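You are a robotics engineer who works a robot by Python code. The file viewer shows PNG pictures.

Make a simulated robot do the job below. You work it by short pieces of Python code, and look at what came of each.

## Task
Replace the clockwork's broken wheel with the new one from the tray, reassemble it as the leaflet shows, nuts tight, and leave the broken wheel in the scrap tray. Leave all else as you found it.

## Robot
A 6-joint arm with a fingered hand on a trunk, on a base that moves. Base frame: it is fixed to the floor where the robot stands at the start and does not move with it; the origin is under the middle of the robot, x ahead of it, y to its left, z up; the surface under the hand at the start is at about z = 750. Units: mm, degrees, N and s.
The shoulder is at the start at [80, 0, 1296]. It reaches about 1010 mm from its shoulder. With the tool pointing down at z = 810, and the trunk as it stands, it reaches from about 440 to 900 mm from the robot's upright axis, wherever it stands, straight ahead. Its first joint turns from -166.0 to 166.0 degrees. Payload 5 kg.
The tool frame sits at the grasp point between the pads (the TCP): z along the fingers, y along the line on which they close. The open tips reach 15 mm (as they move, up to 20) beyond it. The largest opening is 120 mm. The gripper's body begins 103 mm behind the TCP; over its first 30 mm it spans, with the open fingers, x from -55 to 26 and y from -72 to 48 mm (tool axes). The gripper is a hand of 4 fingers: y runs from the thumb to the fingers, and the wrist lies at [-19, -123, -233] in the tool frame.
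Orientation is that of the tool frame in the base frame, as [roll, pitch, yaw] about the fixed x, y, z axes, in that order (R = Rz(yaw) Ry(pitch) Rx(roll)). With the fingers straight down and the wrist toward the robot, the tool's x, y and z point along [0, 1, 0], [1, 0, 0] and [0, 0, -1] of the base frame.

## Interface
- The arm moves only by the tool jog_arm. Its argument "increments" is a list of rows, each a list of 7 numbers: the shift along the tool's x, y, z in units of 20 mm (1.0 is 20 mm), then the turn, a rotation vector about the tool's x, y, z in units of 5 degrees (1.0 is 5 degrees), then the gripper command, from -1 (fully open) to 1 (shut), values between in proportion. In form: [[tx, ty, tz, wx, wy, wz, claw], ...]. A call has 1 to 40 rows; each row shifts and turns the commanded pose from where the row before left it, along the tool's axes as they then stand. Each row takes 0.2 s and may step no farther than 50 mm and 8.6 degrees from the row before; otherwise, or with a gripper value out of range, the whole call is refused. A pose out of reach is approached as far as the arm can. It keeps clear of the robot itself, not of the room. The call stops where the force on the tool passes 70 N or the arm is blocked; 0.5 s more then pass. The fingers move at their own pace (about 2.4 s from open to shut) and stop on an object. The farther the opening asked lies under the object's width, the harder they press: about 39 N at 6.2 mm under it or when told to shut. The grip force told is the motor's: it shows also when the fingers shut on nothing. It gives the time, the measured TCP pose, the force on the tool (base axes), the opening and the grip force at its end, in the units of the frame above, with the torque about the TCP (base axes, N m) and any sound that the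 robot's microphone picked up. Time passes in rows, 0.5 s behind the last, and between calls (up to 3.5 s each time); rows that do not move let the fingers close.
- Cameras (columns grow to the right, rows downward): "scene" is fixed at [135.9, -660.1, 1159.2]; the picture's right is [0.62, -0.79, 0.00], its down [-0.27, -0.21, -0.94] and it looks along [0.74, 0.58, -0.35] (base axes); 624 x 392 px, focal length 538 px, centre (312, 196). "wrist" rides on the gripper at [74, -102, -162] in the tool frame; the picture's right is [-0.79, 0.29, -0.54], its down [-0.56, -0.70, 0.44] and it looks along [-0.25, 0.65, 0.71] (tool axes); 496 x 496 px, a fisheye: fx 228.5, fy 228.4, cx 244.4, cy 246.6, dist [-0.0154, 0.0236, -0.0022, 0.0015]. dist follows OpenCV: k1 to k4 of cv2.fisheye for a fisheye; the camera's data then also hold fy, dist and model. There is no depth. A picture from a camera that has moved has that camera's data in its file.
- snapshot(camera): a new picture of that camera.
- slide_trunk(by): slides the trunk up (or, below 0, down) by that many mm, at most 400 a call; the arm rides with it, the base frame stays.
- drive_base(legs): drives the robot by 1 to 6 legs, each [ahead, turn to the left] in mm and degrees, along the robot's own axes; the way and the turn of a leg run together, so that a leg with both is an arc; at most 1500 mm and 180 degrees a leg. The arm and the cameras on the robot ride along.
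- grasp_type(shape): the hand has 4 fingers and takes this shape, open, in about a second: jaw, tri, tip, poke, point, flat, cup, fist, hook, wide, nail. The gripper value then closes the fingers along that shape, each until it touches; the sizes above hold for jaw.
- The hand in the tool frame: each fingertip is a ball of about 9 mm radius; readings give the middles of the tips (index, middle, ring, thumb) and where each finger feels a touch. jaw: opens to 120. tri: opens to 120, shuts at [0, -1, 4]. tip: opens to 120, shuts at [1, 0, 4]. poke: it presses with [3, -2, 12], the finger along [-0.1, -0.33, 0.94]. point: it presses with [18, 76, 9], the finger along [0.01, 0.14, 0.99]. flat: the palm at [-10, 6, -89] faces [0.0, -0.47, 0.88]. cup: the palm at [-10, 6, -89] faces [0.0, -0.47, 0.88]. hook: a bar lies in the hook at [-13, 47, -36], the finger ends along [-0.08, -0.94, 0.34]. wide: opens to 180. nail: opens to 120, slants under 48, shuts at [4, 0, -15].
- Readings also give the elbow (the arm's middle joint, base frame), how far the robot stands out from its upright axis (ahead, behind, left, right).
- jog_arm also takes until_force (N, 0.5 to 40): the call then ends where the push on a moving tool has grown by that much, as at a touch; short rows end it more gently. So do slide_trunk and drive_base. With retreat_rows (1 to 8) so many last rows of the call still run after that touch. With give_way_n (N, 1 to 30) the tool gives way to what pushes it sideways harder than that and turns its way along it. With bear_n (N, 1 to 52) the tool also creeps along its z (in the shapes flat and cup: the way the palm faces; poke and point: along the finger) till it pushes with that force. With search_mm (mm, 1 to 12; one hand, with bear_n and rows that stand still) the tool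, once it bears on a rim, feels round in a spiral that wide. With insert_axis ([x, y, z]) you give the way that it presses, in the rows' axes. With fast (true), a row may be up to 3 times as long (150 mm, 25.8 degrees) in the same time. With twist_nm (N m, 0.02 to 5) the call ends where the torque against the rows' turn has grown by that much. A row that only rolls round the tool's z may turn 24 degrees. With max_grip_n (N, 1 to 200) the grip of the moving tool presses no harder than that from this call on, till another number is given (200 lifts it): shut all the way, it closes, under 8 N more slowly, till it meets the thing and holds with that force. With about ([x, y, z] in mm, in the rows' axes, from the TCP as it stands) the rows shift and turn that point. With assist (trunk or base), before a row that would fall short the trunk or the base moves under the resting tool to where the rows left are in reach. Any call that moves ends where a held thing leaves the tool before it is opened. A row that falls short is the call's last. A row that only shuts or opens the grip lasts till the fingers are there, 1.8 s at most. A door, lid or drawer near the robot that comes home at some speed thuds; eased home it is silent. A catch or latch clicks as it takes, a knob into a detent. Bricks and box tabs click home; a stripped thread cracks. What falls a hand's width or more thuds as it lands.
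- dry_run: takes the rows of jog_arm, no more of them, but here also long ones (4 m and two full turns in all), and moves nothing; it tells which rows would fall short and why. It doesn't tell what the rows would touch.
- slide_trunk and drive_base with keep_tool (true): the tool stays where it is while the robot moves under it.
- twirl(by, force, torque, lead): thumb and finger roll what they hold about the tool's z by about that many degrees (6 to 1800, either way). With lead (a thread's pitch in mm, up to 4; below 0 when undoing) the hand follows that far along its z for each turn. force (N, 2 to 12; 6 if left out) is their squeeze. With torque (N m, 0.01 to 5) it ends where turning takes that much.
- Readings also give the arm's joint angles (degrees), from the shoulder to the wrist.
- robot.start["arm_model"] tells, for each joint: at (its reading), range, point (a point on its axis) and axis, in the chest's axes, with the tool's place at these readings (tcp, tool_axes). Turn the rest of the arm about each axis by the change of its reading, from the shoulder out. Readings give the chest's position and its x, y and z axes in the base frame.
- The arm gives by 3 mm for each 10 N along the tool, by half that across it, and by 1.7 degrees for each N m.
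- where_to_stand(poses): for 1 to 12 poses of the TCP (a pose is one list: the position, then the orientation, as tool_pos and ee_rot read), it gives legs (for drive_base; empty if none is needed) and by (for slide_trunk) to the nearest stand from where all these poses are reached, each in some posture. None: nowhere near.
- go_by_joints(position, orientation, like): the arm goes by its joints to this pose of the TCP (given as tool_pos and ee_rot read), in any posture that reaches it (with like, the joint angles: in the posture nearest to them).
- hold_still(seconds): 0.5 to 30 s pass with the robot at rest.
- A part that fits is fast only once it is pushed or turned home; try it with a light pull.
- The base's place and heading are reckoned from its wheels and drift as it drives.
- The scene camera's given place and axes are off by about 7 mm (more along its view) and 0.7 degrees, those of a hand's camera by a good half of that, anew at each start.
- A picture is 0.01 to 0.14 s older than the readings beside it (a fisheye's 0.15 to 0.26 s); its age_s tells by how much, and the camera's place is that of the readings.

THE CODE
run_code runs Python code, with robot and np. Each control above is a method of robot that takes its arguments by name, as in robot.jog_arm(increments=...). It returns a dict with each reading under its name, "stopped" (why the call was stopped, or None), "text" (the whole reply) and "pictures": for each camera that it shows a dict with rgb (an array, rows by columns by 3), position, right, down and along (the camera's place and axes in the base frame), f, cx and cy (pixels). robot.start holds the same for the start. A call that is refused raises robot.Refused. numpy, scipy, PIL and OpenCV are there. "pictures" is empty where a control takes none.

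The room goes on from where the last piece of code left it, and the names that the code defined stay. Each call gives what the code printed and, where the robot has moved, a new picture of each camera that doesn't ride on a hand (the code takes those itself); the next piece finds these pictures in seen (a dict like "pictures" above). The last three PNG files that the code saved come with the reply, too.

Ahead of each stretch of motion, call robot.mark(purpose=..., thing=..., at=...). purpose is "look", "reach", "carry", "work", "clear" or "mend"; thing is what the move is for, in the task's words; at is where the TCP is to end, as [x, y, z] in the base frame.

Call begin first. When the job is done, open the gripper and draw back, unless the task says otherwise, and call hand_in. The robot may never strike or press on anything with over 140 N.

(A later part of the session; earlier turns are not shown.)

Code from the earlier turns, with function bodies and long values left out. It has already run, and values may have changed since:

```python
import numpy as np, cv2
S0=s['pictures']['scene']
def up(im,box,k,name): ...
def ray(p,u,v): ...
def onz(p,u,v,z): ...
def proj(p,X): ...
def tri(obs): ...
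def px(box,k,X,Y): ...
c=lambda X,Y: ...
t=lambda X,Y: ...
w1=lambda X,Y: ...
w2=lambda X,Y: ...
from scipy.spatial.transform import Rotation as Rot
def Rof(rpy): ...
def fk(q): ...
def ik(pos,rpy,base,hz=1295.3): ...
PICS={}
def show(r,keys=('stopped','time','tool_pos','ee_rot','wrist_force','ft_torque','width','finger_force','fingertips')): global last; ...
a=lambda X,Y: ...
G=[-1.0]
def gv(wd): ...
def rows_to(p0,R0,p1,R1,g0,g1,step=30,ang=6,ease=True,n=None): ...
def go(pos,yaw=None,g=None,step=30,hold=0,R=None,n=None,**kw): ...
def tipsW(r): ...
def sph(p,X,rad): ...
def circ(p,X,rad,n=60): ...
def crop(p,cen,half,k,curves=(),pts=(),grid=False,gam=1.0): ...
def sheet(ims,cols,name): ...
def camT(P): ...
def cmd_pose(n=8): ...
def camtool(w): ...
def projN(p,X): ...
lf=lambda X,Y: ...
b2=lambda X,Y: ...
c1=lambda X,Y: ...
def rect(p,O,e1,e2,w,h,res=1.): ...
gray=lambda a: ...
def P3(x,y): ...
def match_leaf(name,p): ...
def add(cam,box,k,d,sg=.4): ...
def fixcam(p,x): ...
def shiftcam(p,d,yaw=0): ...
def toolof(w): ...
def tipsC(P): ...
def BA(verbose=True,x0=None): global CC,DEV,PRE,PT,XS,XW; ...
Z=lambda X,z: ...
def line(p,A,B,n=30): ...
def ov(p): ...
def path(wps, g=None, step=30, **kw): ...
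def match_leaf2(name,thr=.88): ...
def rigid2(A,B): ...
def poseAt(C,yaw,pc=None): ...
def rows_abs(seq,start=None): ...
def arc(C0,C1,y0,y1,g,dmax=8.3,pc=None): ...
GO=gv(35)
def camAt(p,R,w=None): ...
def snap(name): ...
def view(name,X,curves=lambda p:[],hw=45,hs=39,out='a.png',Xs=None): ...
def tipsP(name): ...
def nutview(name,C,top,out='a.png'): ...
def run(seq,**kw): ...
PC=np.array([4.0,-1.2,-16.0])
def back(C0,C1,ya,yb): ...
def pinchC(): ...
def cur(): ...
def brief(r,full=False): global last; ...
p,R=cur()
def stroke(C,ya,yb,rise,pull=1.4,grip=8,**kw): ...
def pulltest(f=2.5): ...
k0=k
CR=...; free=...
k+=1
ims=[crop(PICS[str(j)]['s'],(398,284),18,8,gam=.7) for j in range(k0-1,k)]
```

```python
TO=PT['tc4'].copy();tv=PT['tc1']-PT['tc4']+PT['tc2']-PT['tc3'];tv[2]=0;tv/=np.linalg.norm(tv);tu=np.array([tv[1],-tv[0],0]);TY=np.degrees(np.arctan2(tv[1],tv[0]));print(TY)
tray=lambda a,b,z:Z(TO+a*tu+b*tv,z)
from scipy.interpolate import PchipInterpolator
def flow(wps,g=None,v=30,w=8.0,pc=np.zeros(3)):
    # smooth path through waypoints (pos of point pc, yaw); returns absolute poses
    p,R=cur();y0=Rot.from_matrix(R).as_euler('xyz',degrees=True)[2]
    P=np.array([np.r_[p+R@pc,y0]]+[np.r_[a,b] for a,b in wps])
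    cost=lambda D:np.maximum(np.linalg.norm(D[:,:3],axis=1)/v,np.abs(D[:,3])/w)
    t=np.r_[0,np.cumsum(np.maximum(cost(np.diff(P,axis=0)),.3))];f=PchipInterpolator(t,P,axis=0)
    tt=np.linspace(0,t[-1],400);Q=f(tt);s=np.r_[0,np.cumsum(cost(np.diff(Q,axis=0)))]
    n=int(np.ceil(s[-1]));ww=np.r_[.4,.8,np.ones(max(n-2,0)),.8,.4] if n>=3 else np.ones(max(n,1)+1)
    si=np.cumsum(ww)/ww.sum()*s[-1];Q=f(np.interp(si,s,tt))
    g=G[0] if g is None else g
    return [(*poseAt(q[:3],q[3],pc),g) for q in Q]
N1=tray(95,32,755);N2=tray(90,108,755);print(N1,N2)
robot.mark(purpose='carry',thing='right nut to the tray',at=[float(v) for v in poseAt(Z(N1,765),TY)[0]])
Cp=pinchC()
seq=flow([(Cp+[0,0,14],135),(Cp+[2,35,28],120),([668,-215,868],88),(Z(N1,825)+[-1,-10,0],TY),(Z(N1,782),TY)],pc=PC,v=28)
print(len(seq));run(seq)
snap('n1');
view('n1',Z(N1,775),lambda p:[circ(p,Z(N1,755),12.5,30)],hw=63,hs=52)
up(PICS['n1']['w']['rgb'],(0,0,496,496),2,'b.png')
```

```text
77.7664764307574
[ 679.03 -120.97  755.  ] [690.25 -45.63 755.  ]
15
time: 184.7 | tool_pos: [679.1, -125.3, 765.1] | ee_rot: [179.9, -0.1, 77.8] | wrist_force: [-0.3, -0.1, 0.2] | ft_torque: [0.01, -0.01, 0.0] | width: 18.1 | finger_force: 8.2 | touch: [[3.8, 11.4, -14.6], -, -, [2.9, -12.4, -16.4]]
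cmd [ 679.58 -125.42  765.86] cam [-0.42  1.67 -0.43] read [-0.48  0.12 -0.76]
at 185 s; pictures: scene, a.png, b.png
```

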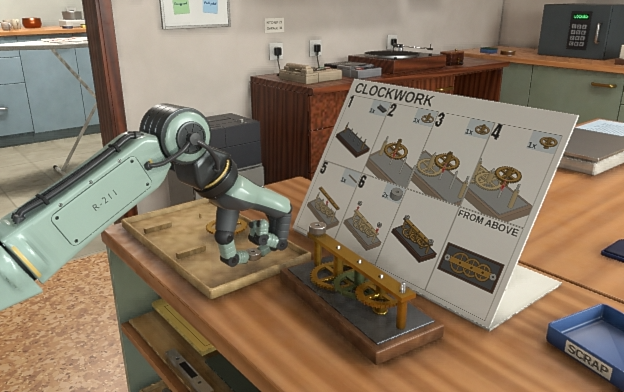

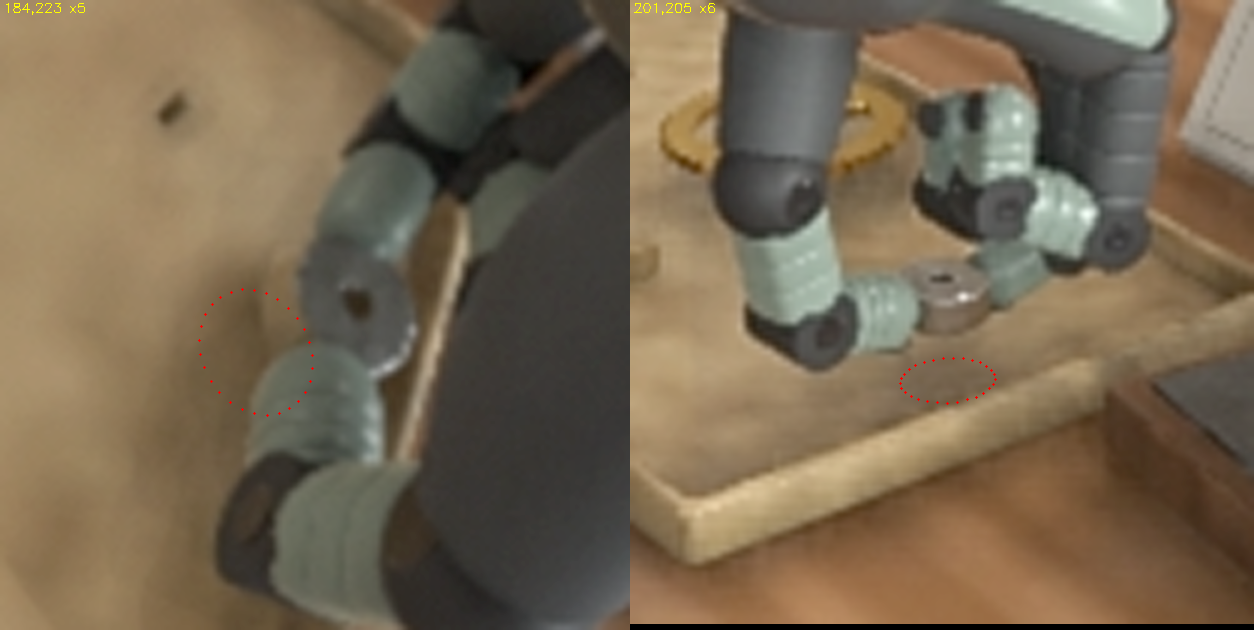

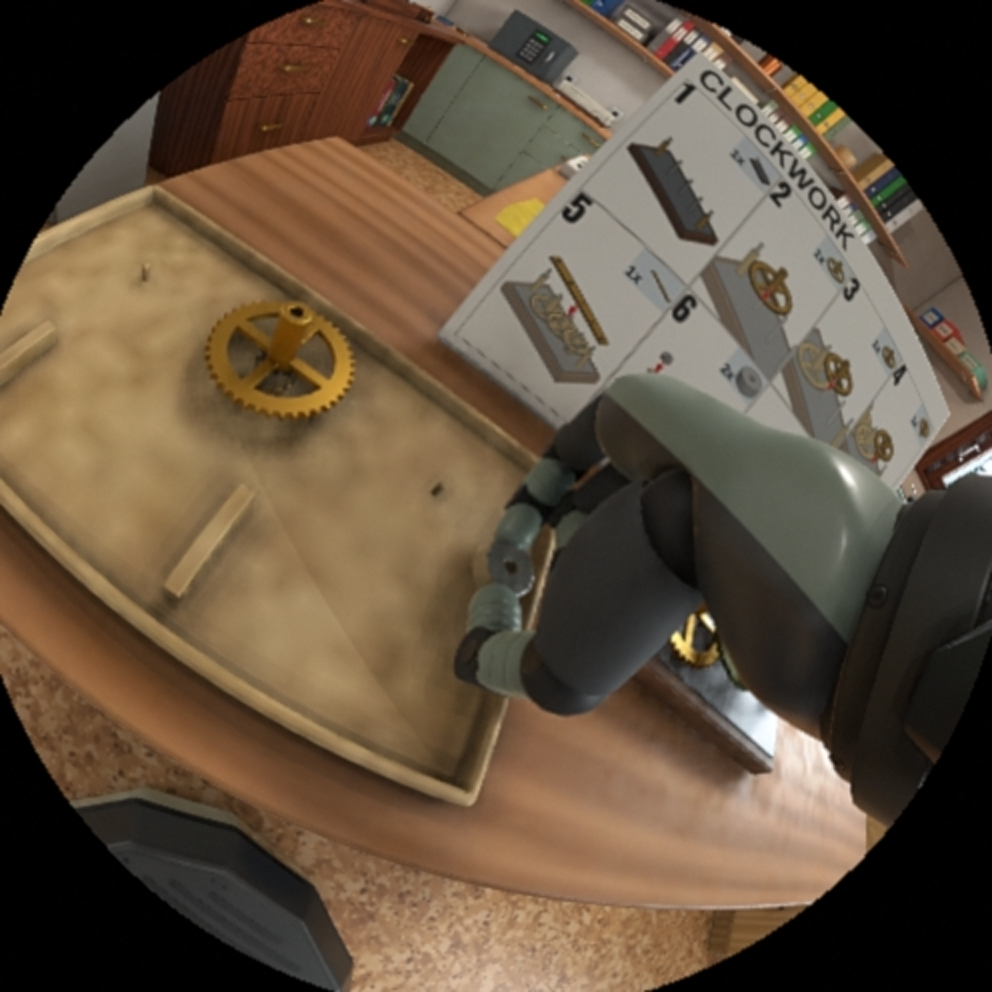

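```python
p,R=cur()
robot.mark(purpose='carry',thing='right nut to the tray',at=[float(v) for v in Z(p,748)])
r=run([(Z(p,z),R,1) for z in (761,757,754,752,750,748,746,744,742)],until_force=2.5)
snap('n1b');brief(last,True)
view('n1b',Z(N1,765),lambda p:[circ(p,Z(N1,755),12.5,30)],hw=45,hs=39)
up(PICS['n1']['s']['rgb'],(290,215,450,335),8,'b.png')
```

```text
time: 186.6 | tool_pos: [679.1, -125.6, 750.5] | ee_rot: [179.9, -0.1, 77.6] | wrist_force: [-1.1, 0.3, 1.3] | ft_torque: [-0.02, 0.0, 0.0] | width: 18.4 | finger_force: 8.0 | touch: [[2.8, 11.0, -15.1], -, -, [3.1, -13.5, -16.4]] | stopped in row 7: the force on the tool changed by as much as was asked; the commanded pose now lies on the row's line, as far along as the tool got
cmd [ 679.41 -125.5   749.97] cam [-1.01  0.39 -0.06] read [-0.31 -0.1   0.53]
time: 186.6 | tool_pos: [679.1, -125.6, 750.5] | ee_rot: [179.9, -0.1, 77.6] | wrist_force: [-1.1, 0.3, 1.3] | ft_torque: [-0.02, 0.0, 0.0] | width: 18.4 | finger_force: 8.0 | fingertips: [[3.9, 16.6, -15.7], [-11.5, -3.6, -69.3], [-33.3, -4.8, -76.9], [2.2, -20.9, -17.9]] | touch: [[2.8, 11.0, -15.1], -, -, [3.1, -13.5, -16.4]] | stopped in row 7: the force on the tool changed by as much as was asked; the commanded pose now lies on the row's line, as far along as the tool got
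at 187 s; pictures: scene, a.png, b.png
```

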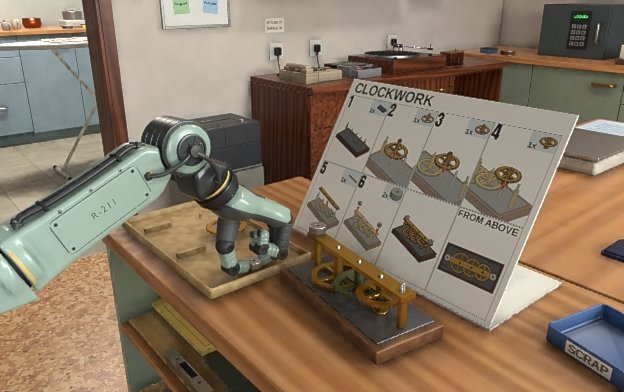

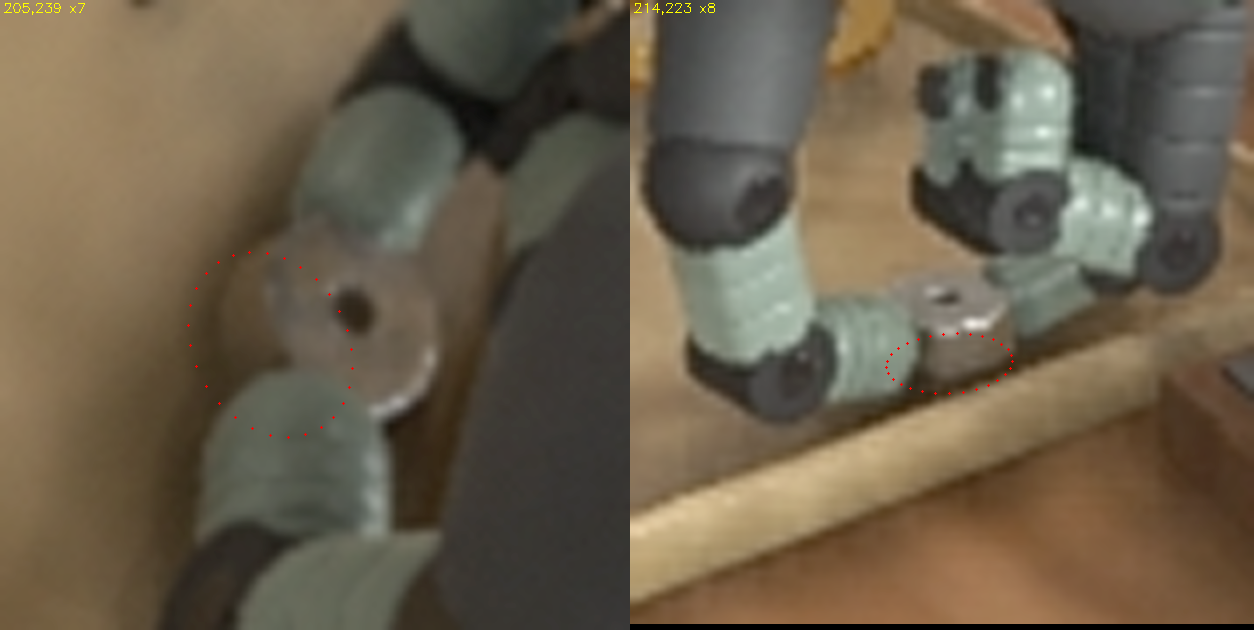

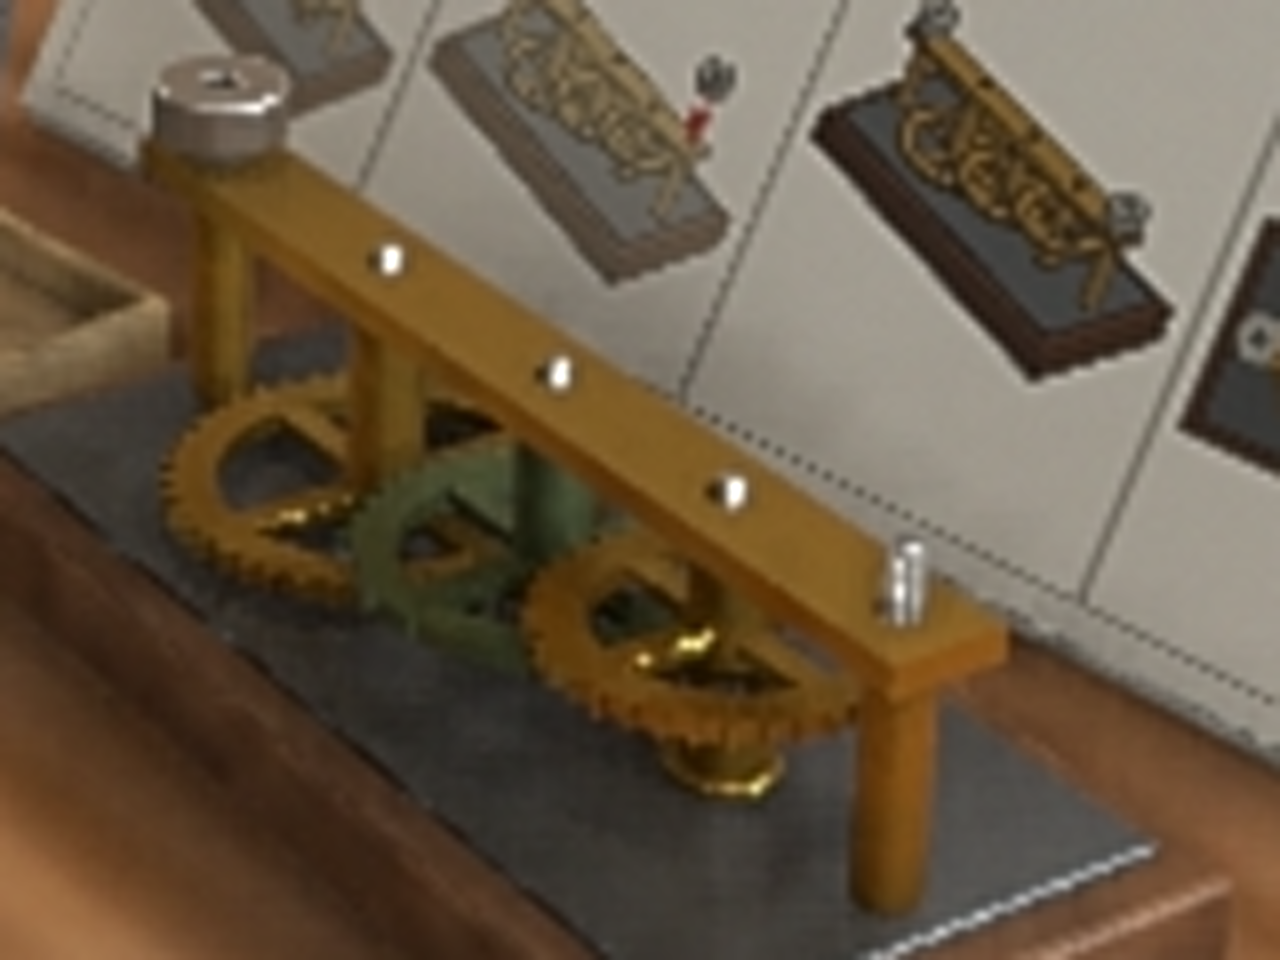

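```python
SC=fixcam(S0,XS)
b_=lambda X,Y:px((290,215),8,X,Y)
nLn=onz(SC,*b_(223,79),840);print(nLn,[onz(SC,*b_(*q),826.8) for q in ((389,260),(557,374),(731,492))],onz(SC,*b_(905,612),826),onz(SC,*b_(908,543),837.5))
robot.mark(purpose='clear',thing='right nut, left in the tray',at=[679,-125,775])
p,R=cur();GO=gv(36)
run([(p+[0,0,.5],R,GO),(p+[0,0,.5],R,GO),(p+[0,0,6],R,GO),(p+[0,0,16],R,GO)])
snap('n1c')
view('n1c',Z(N1,765),lambda p:[circ(p,Z(N1,755),12.5,30),circ(p,Z(N1,768),12.5,30)],hw=45,hs=39)
```

```text
[ 724.26 -214.51  840.  ] [array([ 702.82, -268.2 ,  826.8 ]), array([ 684.75, -315.73,  826.8 ]), array([ 667.98, -359.89,  826.8 ])] [ 653.58 -399.32  826.  ] [ 654.08 -398.8   837.5 ]
time: 188.6 | tool_pos: [678.5, -125.0, 766.9] | ee_rot: [179.8, 0.0, 77.5] | wrist_force: [-0.1, 0.1, -0.4] | ft_torque: [0.0, 0.04, 0.01] | width: 36.8 | finger_force: 0.2
cmd [ 679.52 -125.49  766.4 ] cam [-0.2   0.92 -0.21] read [-1.02  0.49  0.5 ]
at 189 s; pictures: scene, a.png
```

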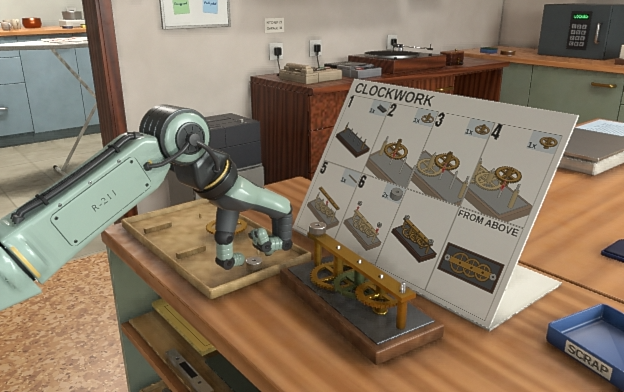

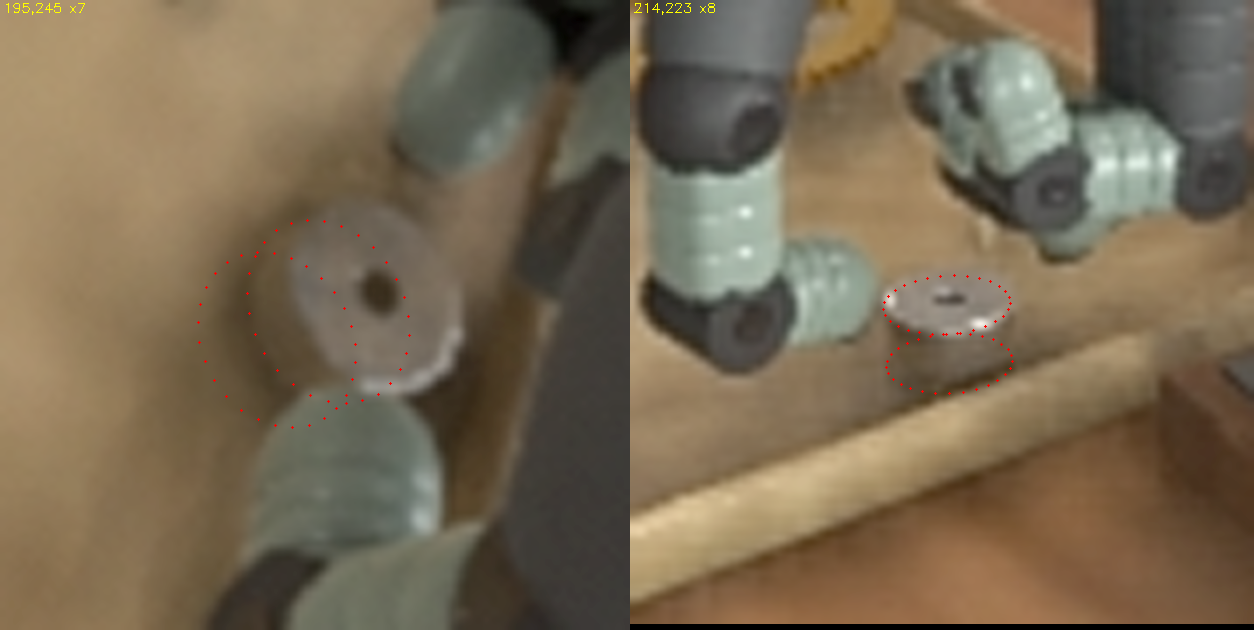

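```python
print(PICS['n1c']['w']['age_s'])
snap('n1d');print(PICS['n1d']['w']['age_s'])
view('n1d',Z(N1,765),lambda p:[circ(p,Z(N1,755),12.5,30),circ(p,Z(N1,768),12.5,30)],hw=45,hs=39)
```

```text
0.236
cmd [ 679.52 -125.49  766.4 ] cam [-0.2   0.92 -0.21] read [-1.02  0.49  0.5 ]
0.236
at 189 s; pictures: scene, a.png
```

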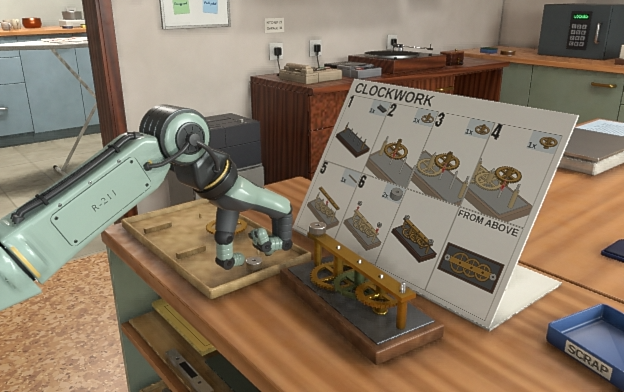

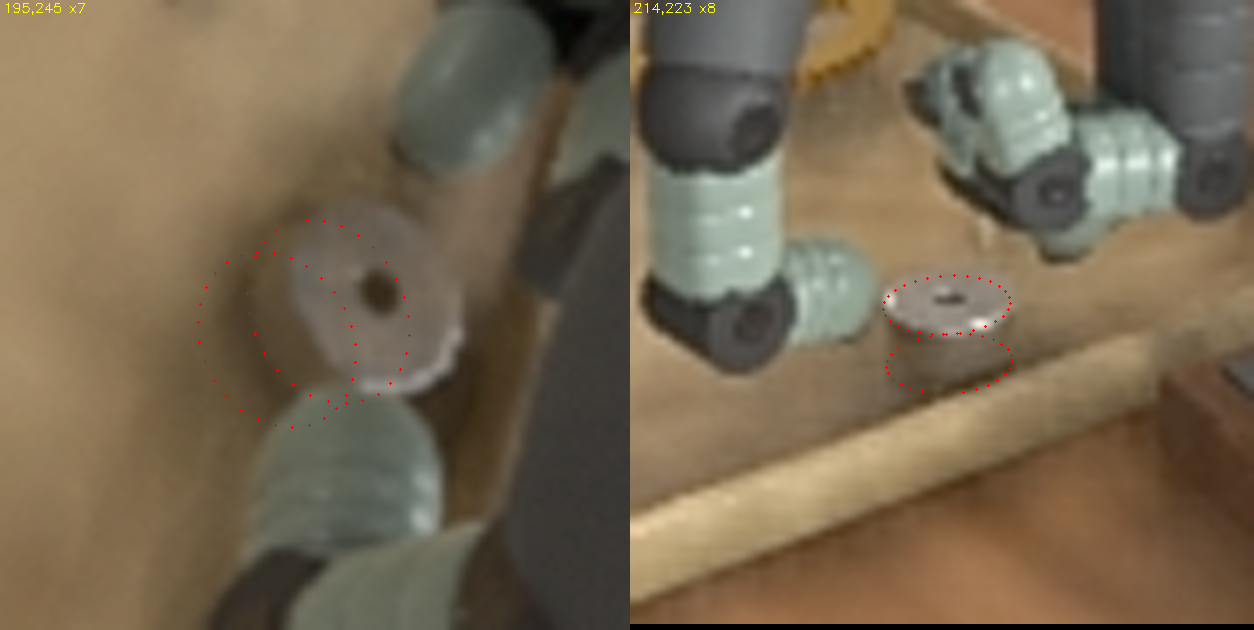

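```python
P=PICS['n1d']
print(tri([(P['cw'],*px((195,245),7,375,296)),(SC,*px((214,223),8,948-630,301))]))
P=PICS['n1b'];print(tri([(P['cw'],*px((205,239),7,352,316)),(SC,*px((214,223),8,947-630,299))]))
ims=[]
for nm in ('n1','n1b','n1d'):
    cw=PICS[nm]['cw']
    for n in ('pegN','new','rib2'): ims.append(crop(cw,proj(cw,PT[n]),20,10,pts=[proj(cw,PT[n])]))
sheet(ims,3,'a.png')
```

```text
(array([ 678.99, -123.77,  771.47]), [2.3, 2.3])
(array([ 677.83, -122.49,  770.27]), [0.19, 0.19])
at 189 s; pictures: a.png
```

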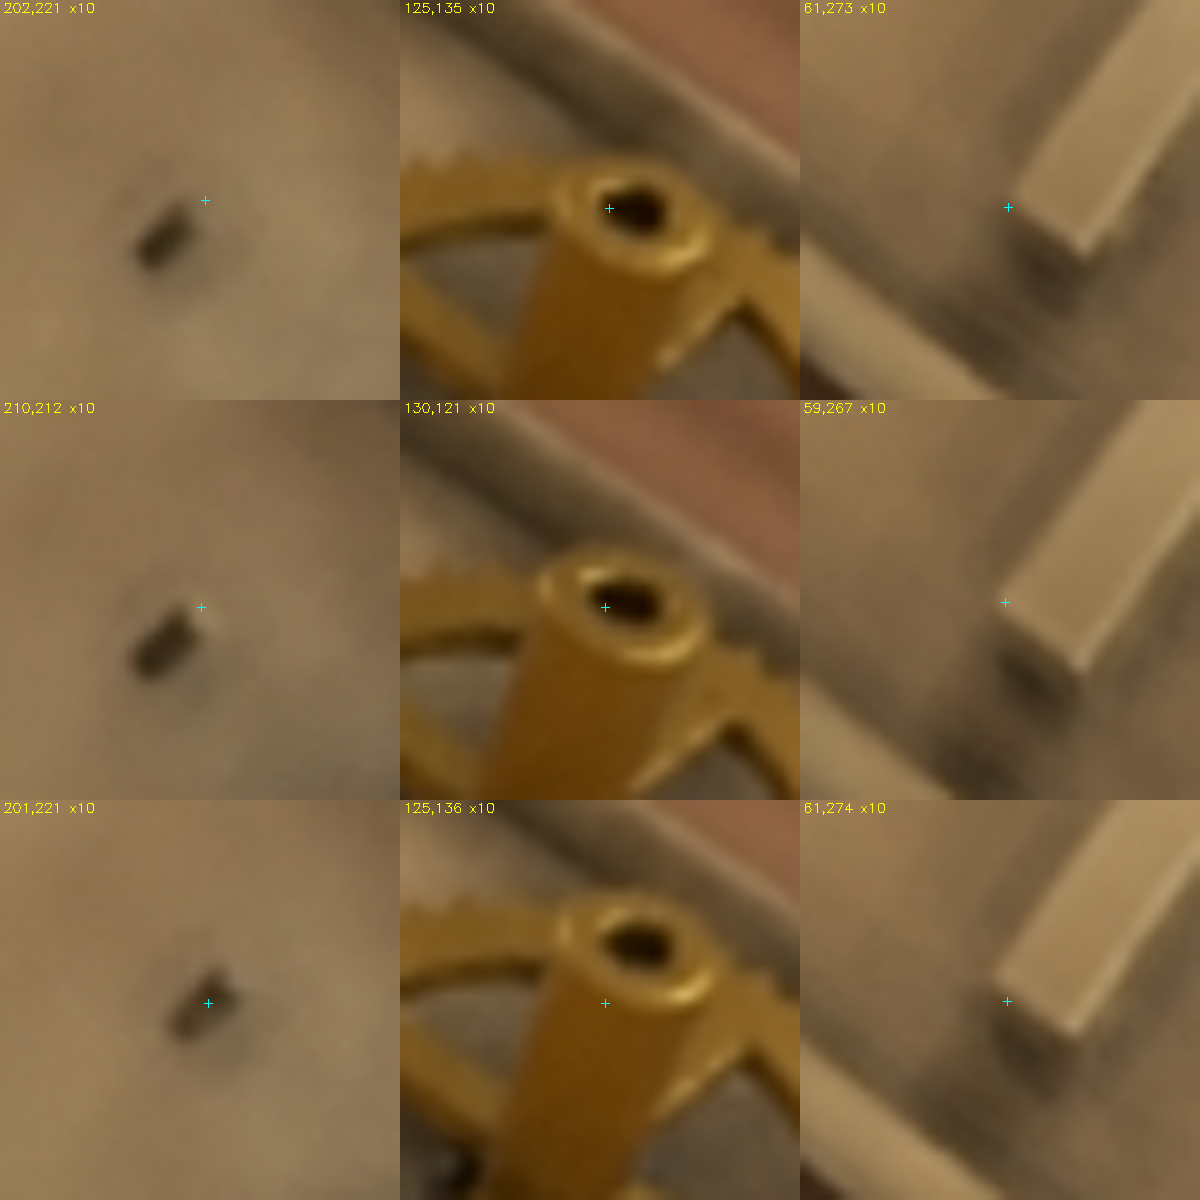

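```python
N1=np.array([678.0,-122.3,768.])
CL=np.array([723.8,-214.6,837.0])
robot.mark(purpose='reach',thing='left nut',at=[float(v) for v in poseAt(CL,15)[0]])
Cp=pinchC()
seq=flow([(Cp+[0,3,45],72),([692,-145,868],52),(Z(CL,866)+[-4,6,0],20),(Z(CL,853),15)],pc=PC,v=26)
run(seq+[seq[-1]])
snap('L0');nutview('L0',CL,840)
```

```text
time: 191.2 | tool_pos: [720.2, -217.0, 837.5] | ee_rot: [179.7, -0.2, 14.7] | wrist_force: [0.1, -0.4, -0.1] | ft_torque: [-0.02, 0.0, -0.01] | width: 36.8 | finger_force: 0.0
cmd [ 719.91 -217.3   837.18] cam [0.02 2.92 0.2 ] read [0.29 0.3  0.32]
tips mid [ 722.14 -215.08  853.36]
at 191 s; pictures: scene, a.png
```

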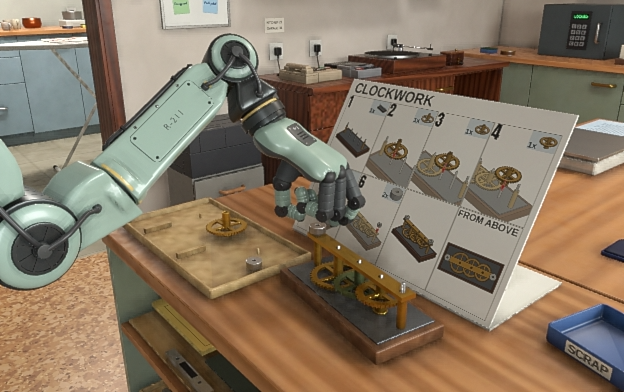

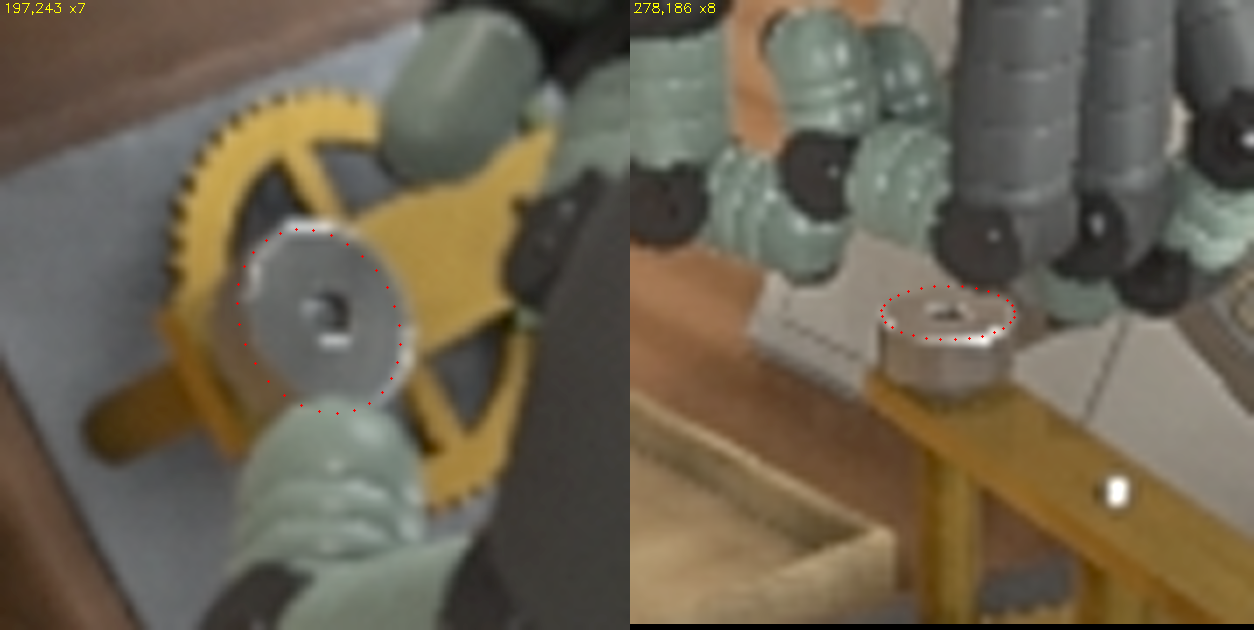

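```python
def snap(name,quiet=False):
    w=robot.snapshot(camera='wrist')['pictures']['wrist'];s=robot.snapshot(camera='scene')['pictures']['scene']
    pc,Rc=cur();pw,Rw=toolof(w);pr=np.array(last['tool_pos']);Rr=Rof(last['ee_rot'])
    p=.55*pc+.12*pw+.33*pr;R=Rot.from_matrix([Rw,Rr,Rc]).mean().as_matrix()
    PICS[name]=dict(w=w,s=s,r=last,cmd=(pc,Rc),p=p,R=R,cw=camAt(p,R,w),cs=fixcam(s,XS))
    if not quiet: print('cmd',pc,'cam',pw-pc,'read',pr-pc)
    return PICS[name]['cw'],PICS[name]['cs']
cw,cs=snap('L0')
print(onz(cw,*px((197,243),7,328,315),840),tri([(cw,*px((197,243),7,328,315)),(cs,*px((278,186),8,947-630,313))]))
CL=np.array([723.6,-215.2,837.0])
run([(*poseAt(Z(CL,z),15),GO) for z in (848,843,839.5,837,837)],until_force=3)
assert last['stopped'] is None
robot.mark(purpose='work',thing='left nut: unscrew',at=[float(v) for v in poseAt(CL,125)[0]])
a=arc(CL,CL+[0,0,.4],15,125,1)
run([(*poseAt(CL,15),1)]+a+[a[-1]]*2,max_grip_n=9)
snap('L1');nutview('L1',CL,840.3)
```

```text
cmd [ 719.91 -217.3   837.18] cam [0.02 2.92 0.2 ] read [0.29 0.3  0.32]
[ 723.42 -216.31  840.  ] (array([ 723.2 , -215.5 ,  840.43]), [0.55, 0.55])
time: 192.4 | tool_pos: [718.8, -218.4, 822.4] | ee_rot: [-179.8, 0.1, 14.9] | wrist_force: [-1.0, 0.9, -0.3] | ft_torque: [-0.03, 0.01, -0.01] | width: 36.8 | finger_force: 0.1
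time: 196.1 | tool_pos: [726.4, -217.6, 821.6] | ee_rot: [179.7, 0.2, 125.2] | wrist_force: [-2.9, 1.7, 0.4] | mean force: [-1.91, 2.25, 0.69] | ft_torque: [-0.01, -0.09, -0.04] | width: 17.5 | finger_force: 9.0 | touch: [[4.0, 10.6, -14.7], -, -, [4.1, -12.7, -16.1]]
cmd [ 725.88 -217.86  821.17] cam [0.56 0.28 0.12] read [0.52 0.26 0.43]
tips mid [ 722.45 -215.45  836.61]
at 196 s; pictures: scene, a.png
```

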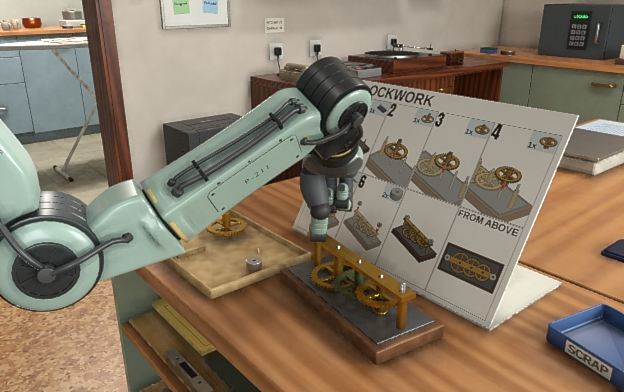

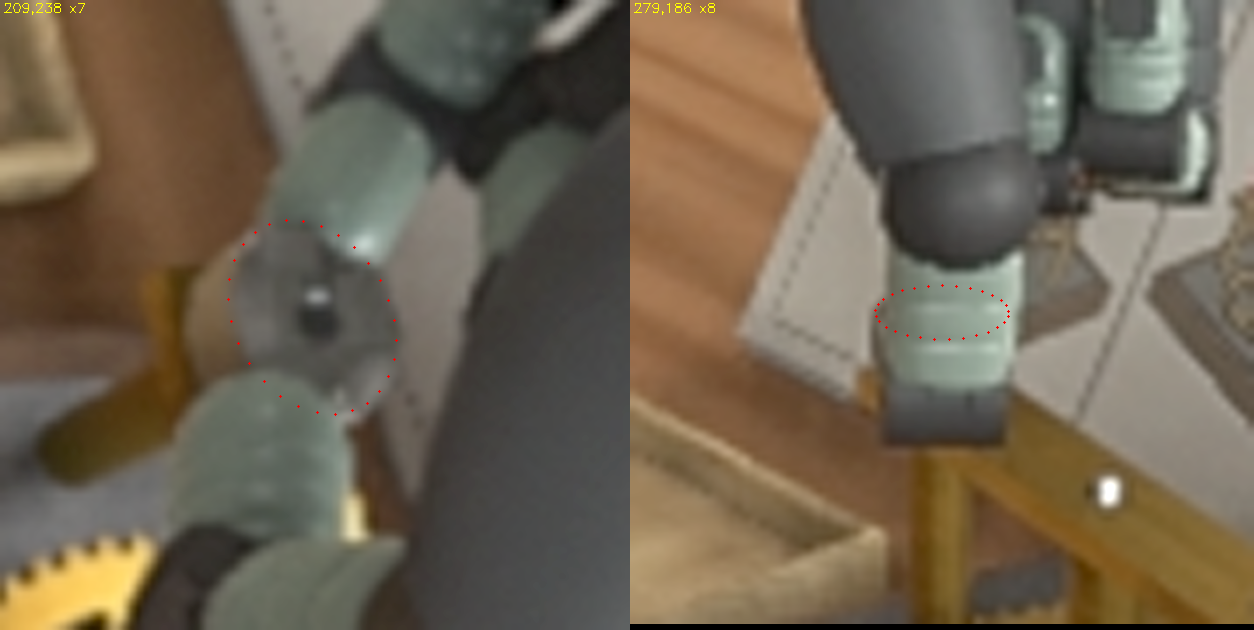

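```python
CL=np.array([723.4,-215.0,837.2]);tot=110;kk=2
for i in range(3):
    CL=CL+[0,0,.33]
    r=stroke(CL,10,130,.35,pull=0);tot+=120
    snap(f'L{kk}',True);kk+=1
    if r['stopped']: break
ims=[crop(PICS[f'L{j}']['cw'],(243,283),34,5,gam=.7) for j in range(1,kk)]
sheet(ims,4,'a.png')
```

```text
time: 205.5 | tool_pos: [726.8, -216.7, 820.8] | ee_rot: [179.5, 0.3, 130.1] | wrist_force: [-5.0, -0.3, 1.0] | mean force: [-5.39, 0.52, 1.08] | ft_torque: [-0.01, -0.08, -0.03] | width: 19.6 | finger_force: 8.2 | touch: [[3.7, 10.2, -15.3], -, -, [4.8, -13.7, -17.0]]
time: 216.1 | tool_pos: [727.4, -217.0, 823.2] | ee_rot: [179.9, 0.3, 130.2] | wrist_force: [-0.5, 0.4, 0.3] | mean force: [-0.82, 0.35, 0.23] | ft_torque: [0.02, -0.01, -0.05] | width: 18.1 | finger_force: 7.9 | touch: [[5.3, 10.9, -13.7], -, -, [2.0, -14.2, -17.9]]
time: 225.8 | tool_pos: [726.1, -216.7, 822.0] | ee_rot: [-179.6, 0.0, 129.7] | wrist_force: [1.6, 1.0, 1.0] | mean force: [1.21, -0.01, 0.71] | ft_torque: [-0.02, 0.03, 0.0] | width: 19.4 | finger_force: 3.7 | touch: [[4.5, 10.4, -14.4], -, -, [4.2, -12.6, -16.3]]
at 226 s; pictures: scene, a.png
```

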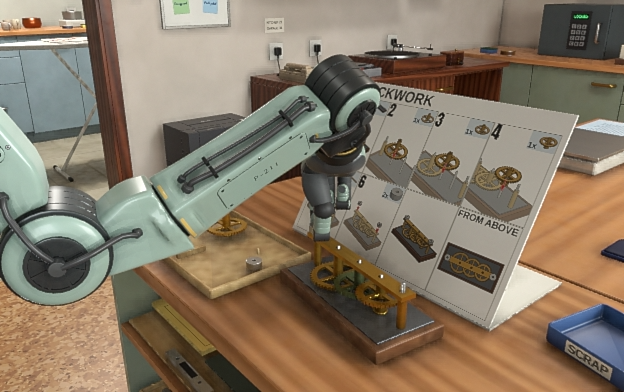

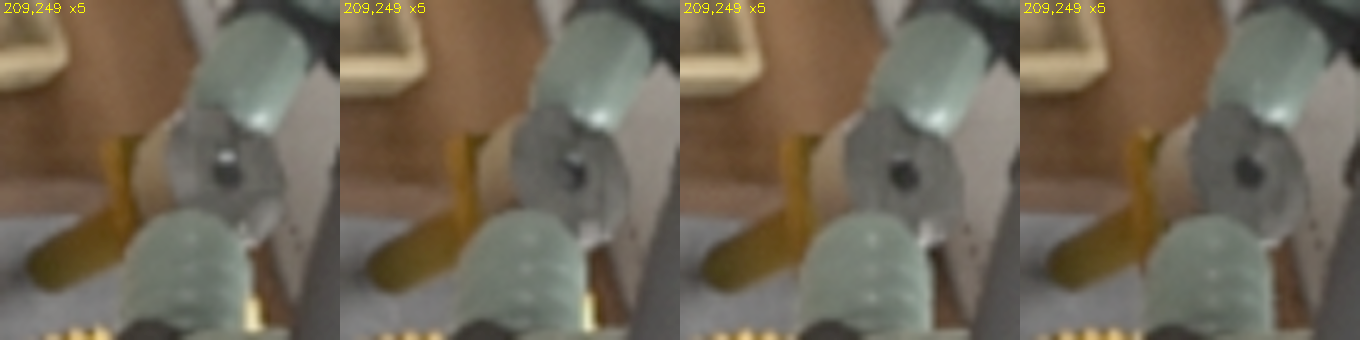

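```python
def reg(A,B,box,s=6):
    x0,y0,x1,y1=box;k_=8
    U=lambda im,m:cv2.resize(im[y0-m:y1+m,x0-m:x1+m].astype(np.float32),None,fx=k_,fy=k_,interpolation=cv2.INTER_CUBIC)
    m=cv2.matchTemplate(U(B,s),U(A,0),cv2.TM_CCOEFF_NORMED);_,mx,_,l=cv2.minMaxLoc(m)
    return np.array(l)/k_-s,round(mx,2)
for i in range(4):
    CL=CL+[0,0,.33]
    r=stroke(CL,5,140,.38,pull=0,grip=9);tot+=135
    snap(f'L{kk}',True);kk+=1
    if r['stopped']: break
ims=[crop(PICS[f'L{j}']['cw'],(243,283),34,5,gam=.7) for j in range(5,kk)]
sheet(ims,4,'a.png');print(tot)
A=PICS['L5']['w']['rgb']
for j in range(6,kk):
    B=PICS[f'L{j}']['w']['rgb'];print(reg(A,B,(249,278,260,289)),reg(A,B,(214,272,234,308)))
```

```text
time: 235.8 | tool_pos: [726.5, -217.5, 822.8] | ee_rot: [-179.8, 0.2, 140.0] | wrist_force: [0.9, 1.1, 0.9] | mean force: [0.8, 0.75, 0.96] | ft_torque: [0.02, -0.04, -0.03] | width: 18.0 | finger_force: 8.6 | touch: [[5.1, 11.0, -14.0], -, -, [2.9, -12.9, -17.1]]
time: 245.7 | tool_pos: [726.4, -217.0, 822.9] | ee_rot: [179.7, 0.1, 140.1] | wrist_force: [-0.5, -4.4, 2.4] | mean force: [0.03, -3.96, 2.81] | ft_torque: [0.07, -0.01, -0.01] | width: 18.5 | finger_force: 9.1 | touch: [[5.2, 11.4, -15.0], -, -, [2.8, -12.6, -16.0]]
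time: 256.5 | tool_pos: [727.1, -216.7, 824.2] | ee_rot: [180.0, 0.0, 140.1] | wrist_force: [-1.6, 1.2, -1.1] | mean force: [-0.98, 1.02, 0.62] | ft_torque: [-0.02, -0.01, -0.04] | width: 19.2 | finger_force: 8.3 | touch: [[4.5, 10.3, -14.9], -, -, [3.6, -12.5, -16.3]]
time: 266.9 | tool_pos: [726.3, -217.1, 824.0] | ee_rot: [179.7, 0.0, 140.3] | wrist_force: [2.1, -3.7, 0.7] | mean force: [2.43, -1.98, 0.7] | ft_torque: [0.06, 0.01, -0.01] | width: 18.1 | finger_force: 8.5 | touch: [[3.5, 11.4, -15.2], -, -, [2.0, -13.5, -17.0]]
1010
(array([0.25, 0.  ]), 0.96) (array([-0.12,  0.62]), 0.98)
(array([-0.62, -0.12]), 0.94) (array([-0.88,  0.12]), 0.97)
(array([-0.25,  0.  ]), 0.96) (array([-0.5 ,  0.62]), 0.95)
at 267 s; pictures: scene, a.png
```

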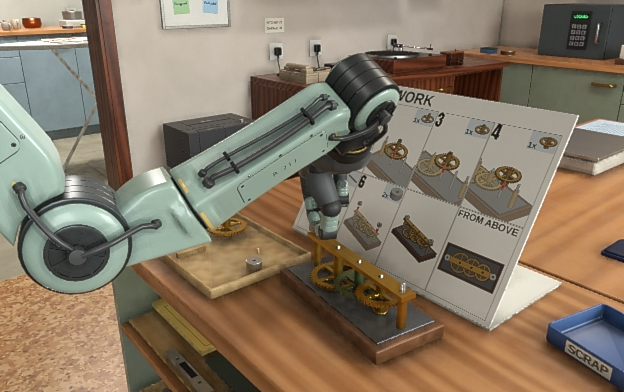

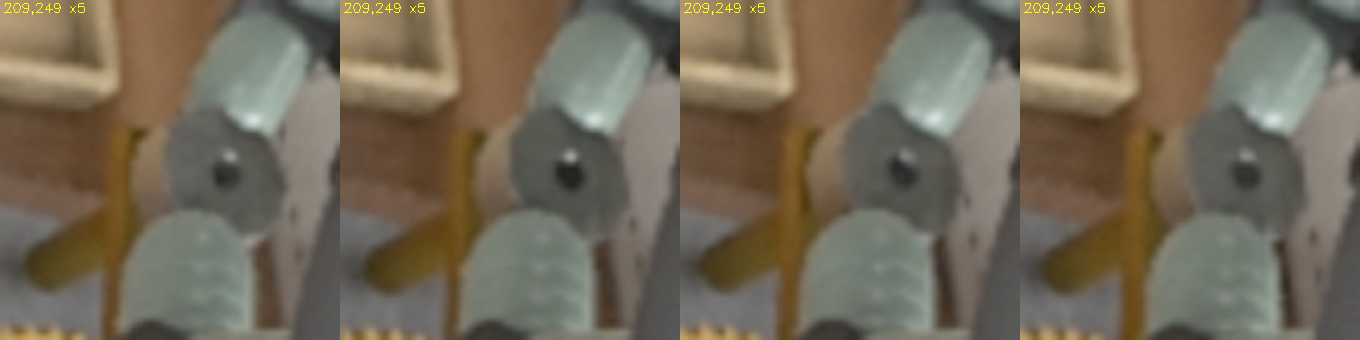

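```python
free=False
for i in range(5):
    CL=CL+[0,0,.35]
    r=stroke(CL,5,140,.38,pull=0,grip=9);tot+=135
    snap(f'L{kk}',True);kk+=1
    if r['stopped']: break
    if tot>1400:
        free=pulltest(3)
        if free: break
print(tot,free)
snap('Lx')
ims=[crop(PICS[f'L{j}']['cw'],(243,283),34,5,gam=.7) for j in range(9,kk)]+[crop(PICS['Lx']['cw'],(243,283),34,5,gam=.7)]
sheet(ims,3,'a.png')
for j in range(9,kk):
    B=PICS[f'L{j}']['w']['rgb'];print(reg(A,B,(249,278,260,289)),reg(A,B,(214,272,234,308)))
```

```text
time: 276.8 | tool_pos: [728.0, -216.3, 825.2] | ee_rot: [179.7, 0.2, 139.8] | wrist_force: [0.0, 0.6, 0.0] | mean force: [-0.44, 0.61, 0.15] | ft_torque: [0.04, -0.01, -0.09] | width: 18.1 | finger_force: 9.1 | touch: [[4.7, 10.3, -15.1], -, -, [3.7, -13.1, -15.6]]
time: 287.2 | tool_pos: [724.5, -217.3, 823.2] | ee_rot: [179.9, 0.0, 139.8] | wrist_force: [1.2, -2.2, -0.5] | mean force: [1.08, -1.84, -0.42] | ft_torque: [0.03, -0.01, -0.04] | width: 18.3 | finger_force: 9.2 | touch: [[5.0, 10.5, -14.5], -, -, [3.4, -12.4, -16.5]]
time: 297.2 | tool_pos: [727.4, -218.0, 825.2] | ee_rot: [179.4, 0.4, 140.0] | wrist_force: [-3.0, -1.4, 2.6] | mean force: [-3.28, -0.6, 1.89] | ft_torque: [0.04, -0.04, -0.04] | width: 18.7 | finger_force: 8.6 | touch: [[5.5, 10.7, -14.8], -, -, [3.2, -14.0, -16.7]]
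time: 298.3 | tool_pos: [727.3, -218.1, 825.5] | ee_rot: [179.8, 0.3, 140.1] | wrist_force: [-3.0, -0.7, 0.2] | ft_torque: [0.01, -0.02, -0.02] | width: 18.2 | finger_force: 9.3 | touch: [[5.3, 11.3, -14.6], -, -, [2.7, -13.5, -16.2]] | stopped in row 3: the force on the tool changed by as much as was asked; the commanded pose now lies on the row's line, as far along as the tool got
time: 308.7 | tool_pos: [725.7, -215.3, 825.2] | ee_rot: [179.9, -0.1, 140.3] | wrist_force: [-0.8, -4.1, 2.3] | mean force: [0.93, -3.52, 1.58] | ft_torque: [0.06, 0.02, 0.04] | width: 18.9 | finger_force: 8.9 | touch: [[5.0, 11.4, -14.9], -, -, [2.2, -13.7, -16.8]]
time: 310.0 | tool_pos: [725.4, -215.6, 830.6] | ee_rot: [179.9, -0.1, 140.1] | wrist_force: [0.4, -2.0, -0.9] | ft_torque: [0.04, -0.04, 0.02] | width: 18.8 | finger_force: 9.2 | touch: [[4.3, 10.7, -14.4], -, -, [2.7, -14.0, -16.9]]
1550 True
cmd [ 726.31 -215.89  831.22] cam [-1.1   1.85 -0.76] read [-0.91  0.29 -0.62]
(array([-0.38, -0.38]), 0.93) (array([-1.25,  0.38]), 0.96)
(array([1.12, 0.  ]), 0.86) (array([-0.5 ,  0.88]), 0.97)
(array([-0.25,  0.  ]), 0.95) (array([-1.25,  0.5 ]), 0.96)
(array([ 0.5, -0.5]), 0.9) (array([-0.62,  1.12]), 0.95)
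at 310 s; pictures: scene, a.png
```

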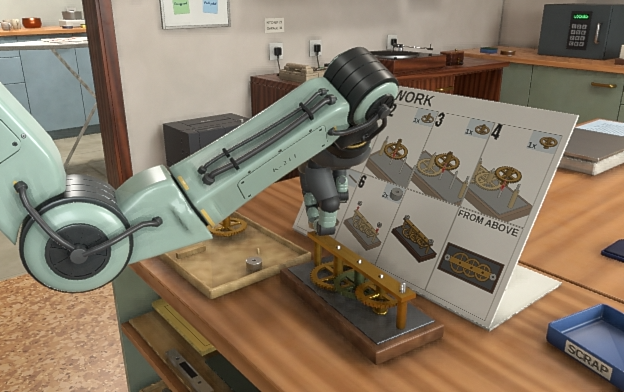

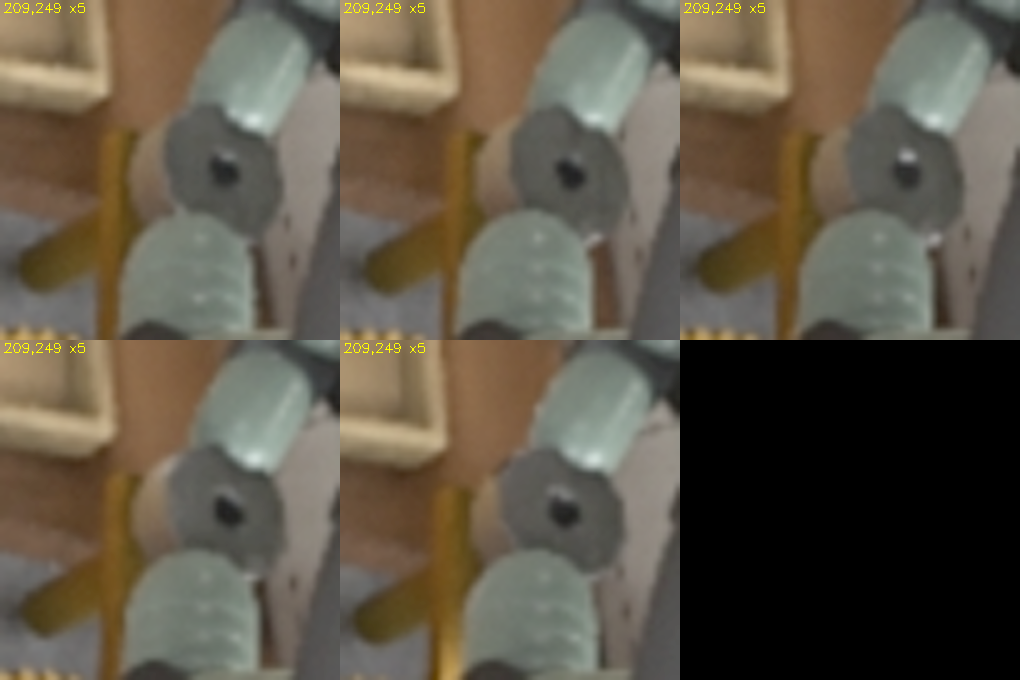

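```python
p,R=cur()
robot.mark(purpose='carry',thing='left nut to the tray',at=[float(v) for v in poseAt(Z(N2,766),TY)[0]])
r=run([(p+[0,-.4,d],R,1) for d in (2,5,9,14,14)],until_force=4)
snap('Ly');nutview('Ly',CL,858)
```

```text
time: 311.2 | tool_pos: [726.5, -216.8, 846.2] | ee_rot: [180.0, 0.0, 140.1] | wrist_force: [-0.3, 0.1, 0.0] | ft_torque: [0.02, 0.03, -0.01] | width: 18.8 | finger_force: 9.2 | touch: [[5.1, 10.9, -14.9], -, -, [3.1, -13.5, -16.9]]
cmd [ 726.41 -216.3   845.22] cam [0.66 1.67 0.2 ] read [ 0.09 -0.5   0.98]
tips mid [ 723.41 -214.79  861.42]
at 311 s; pictures: scene, a.png
```

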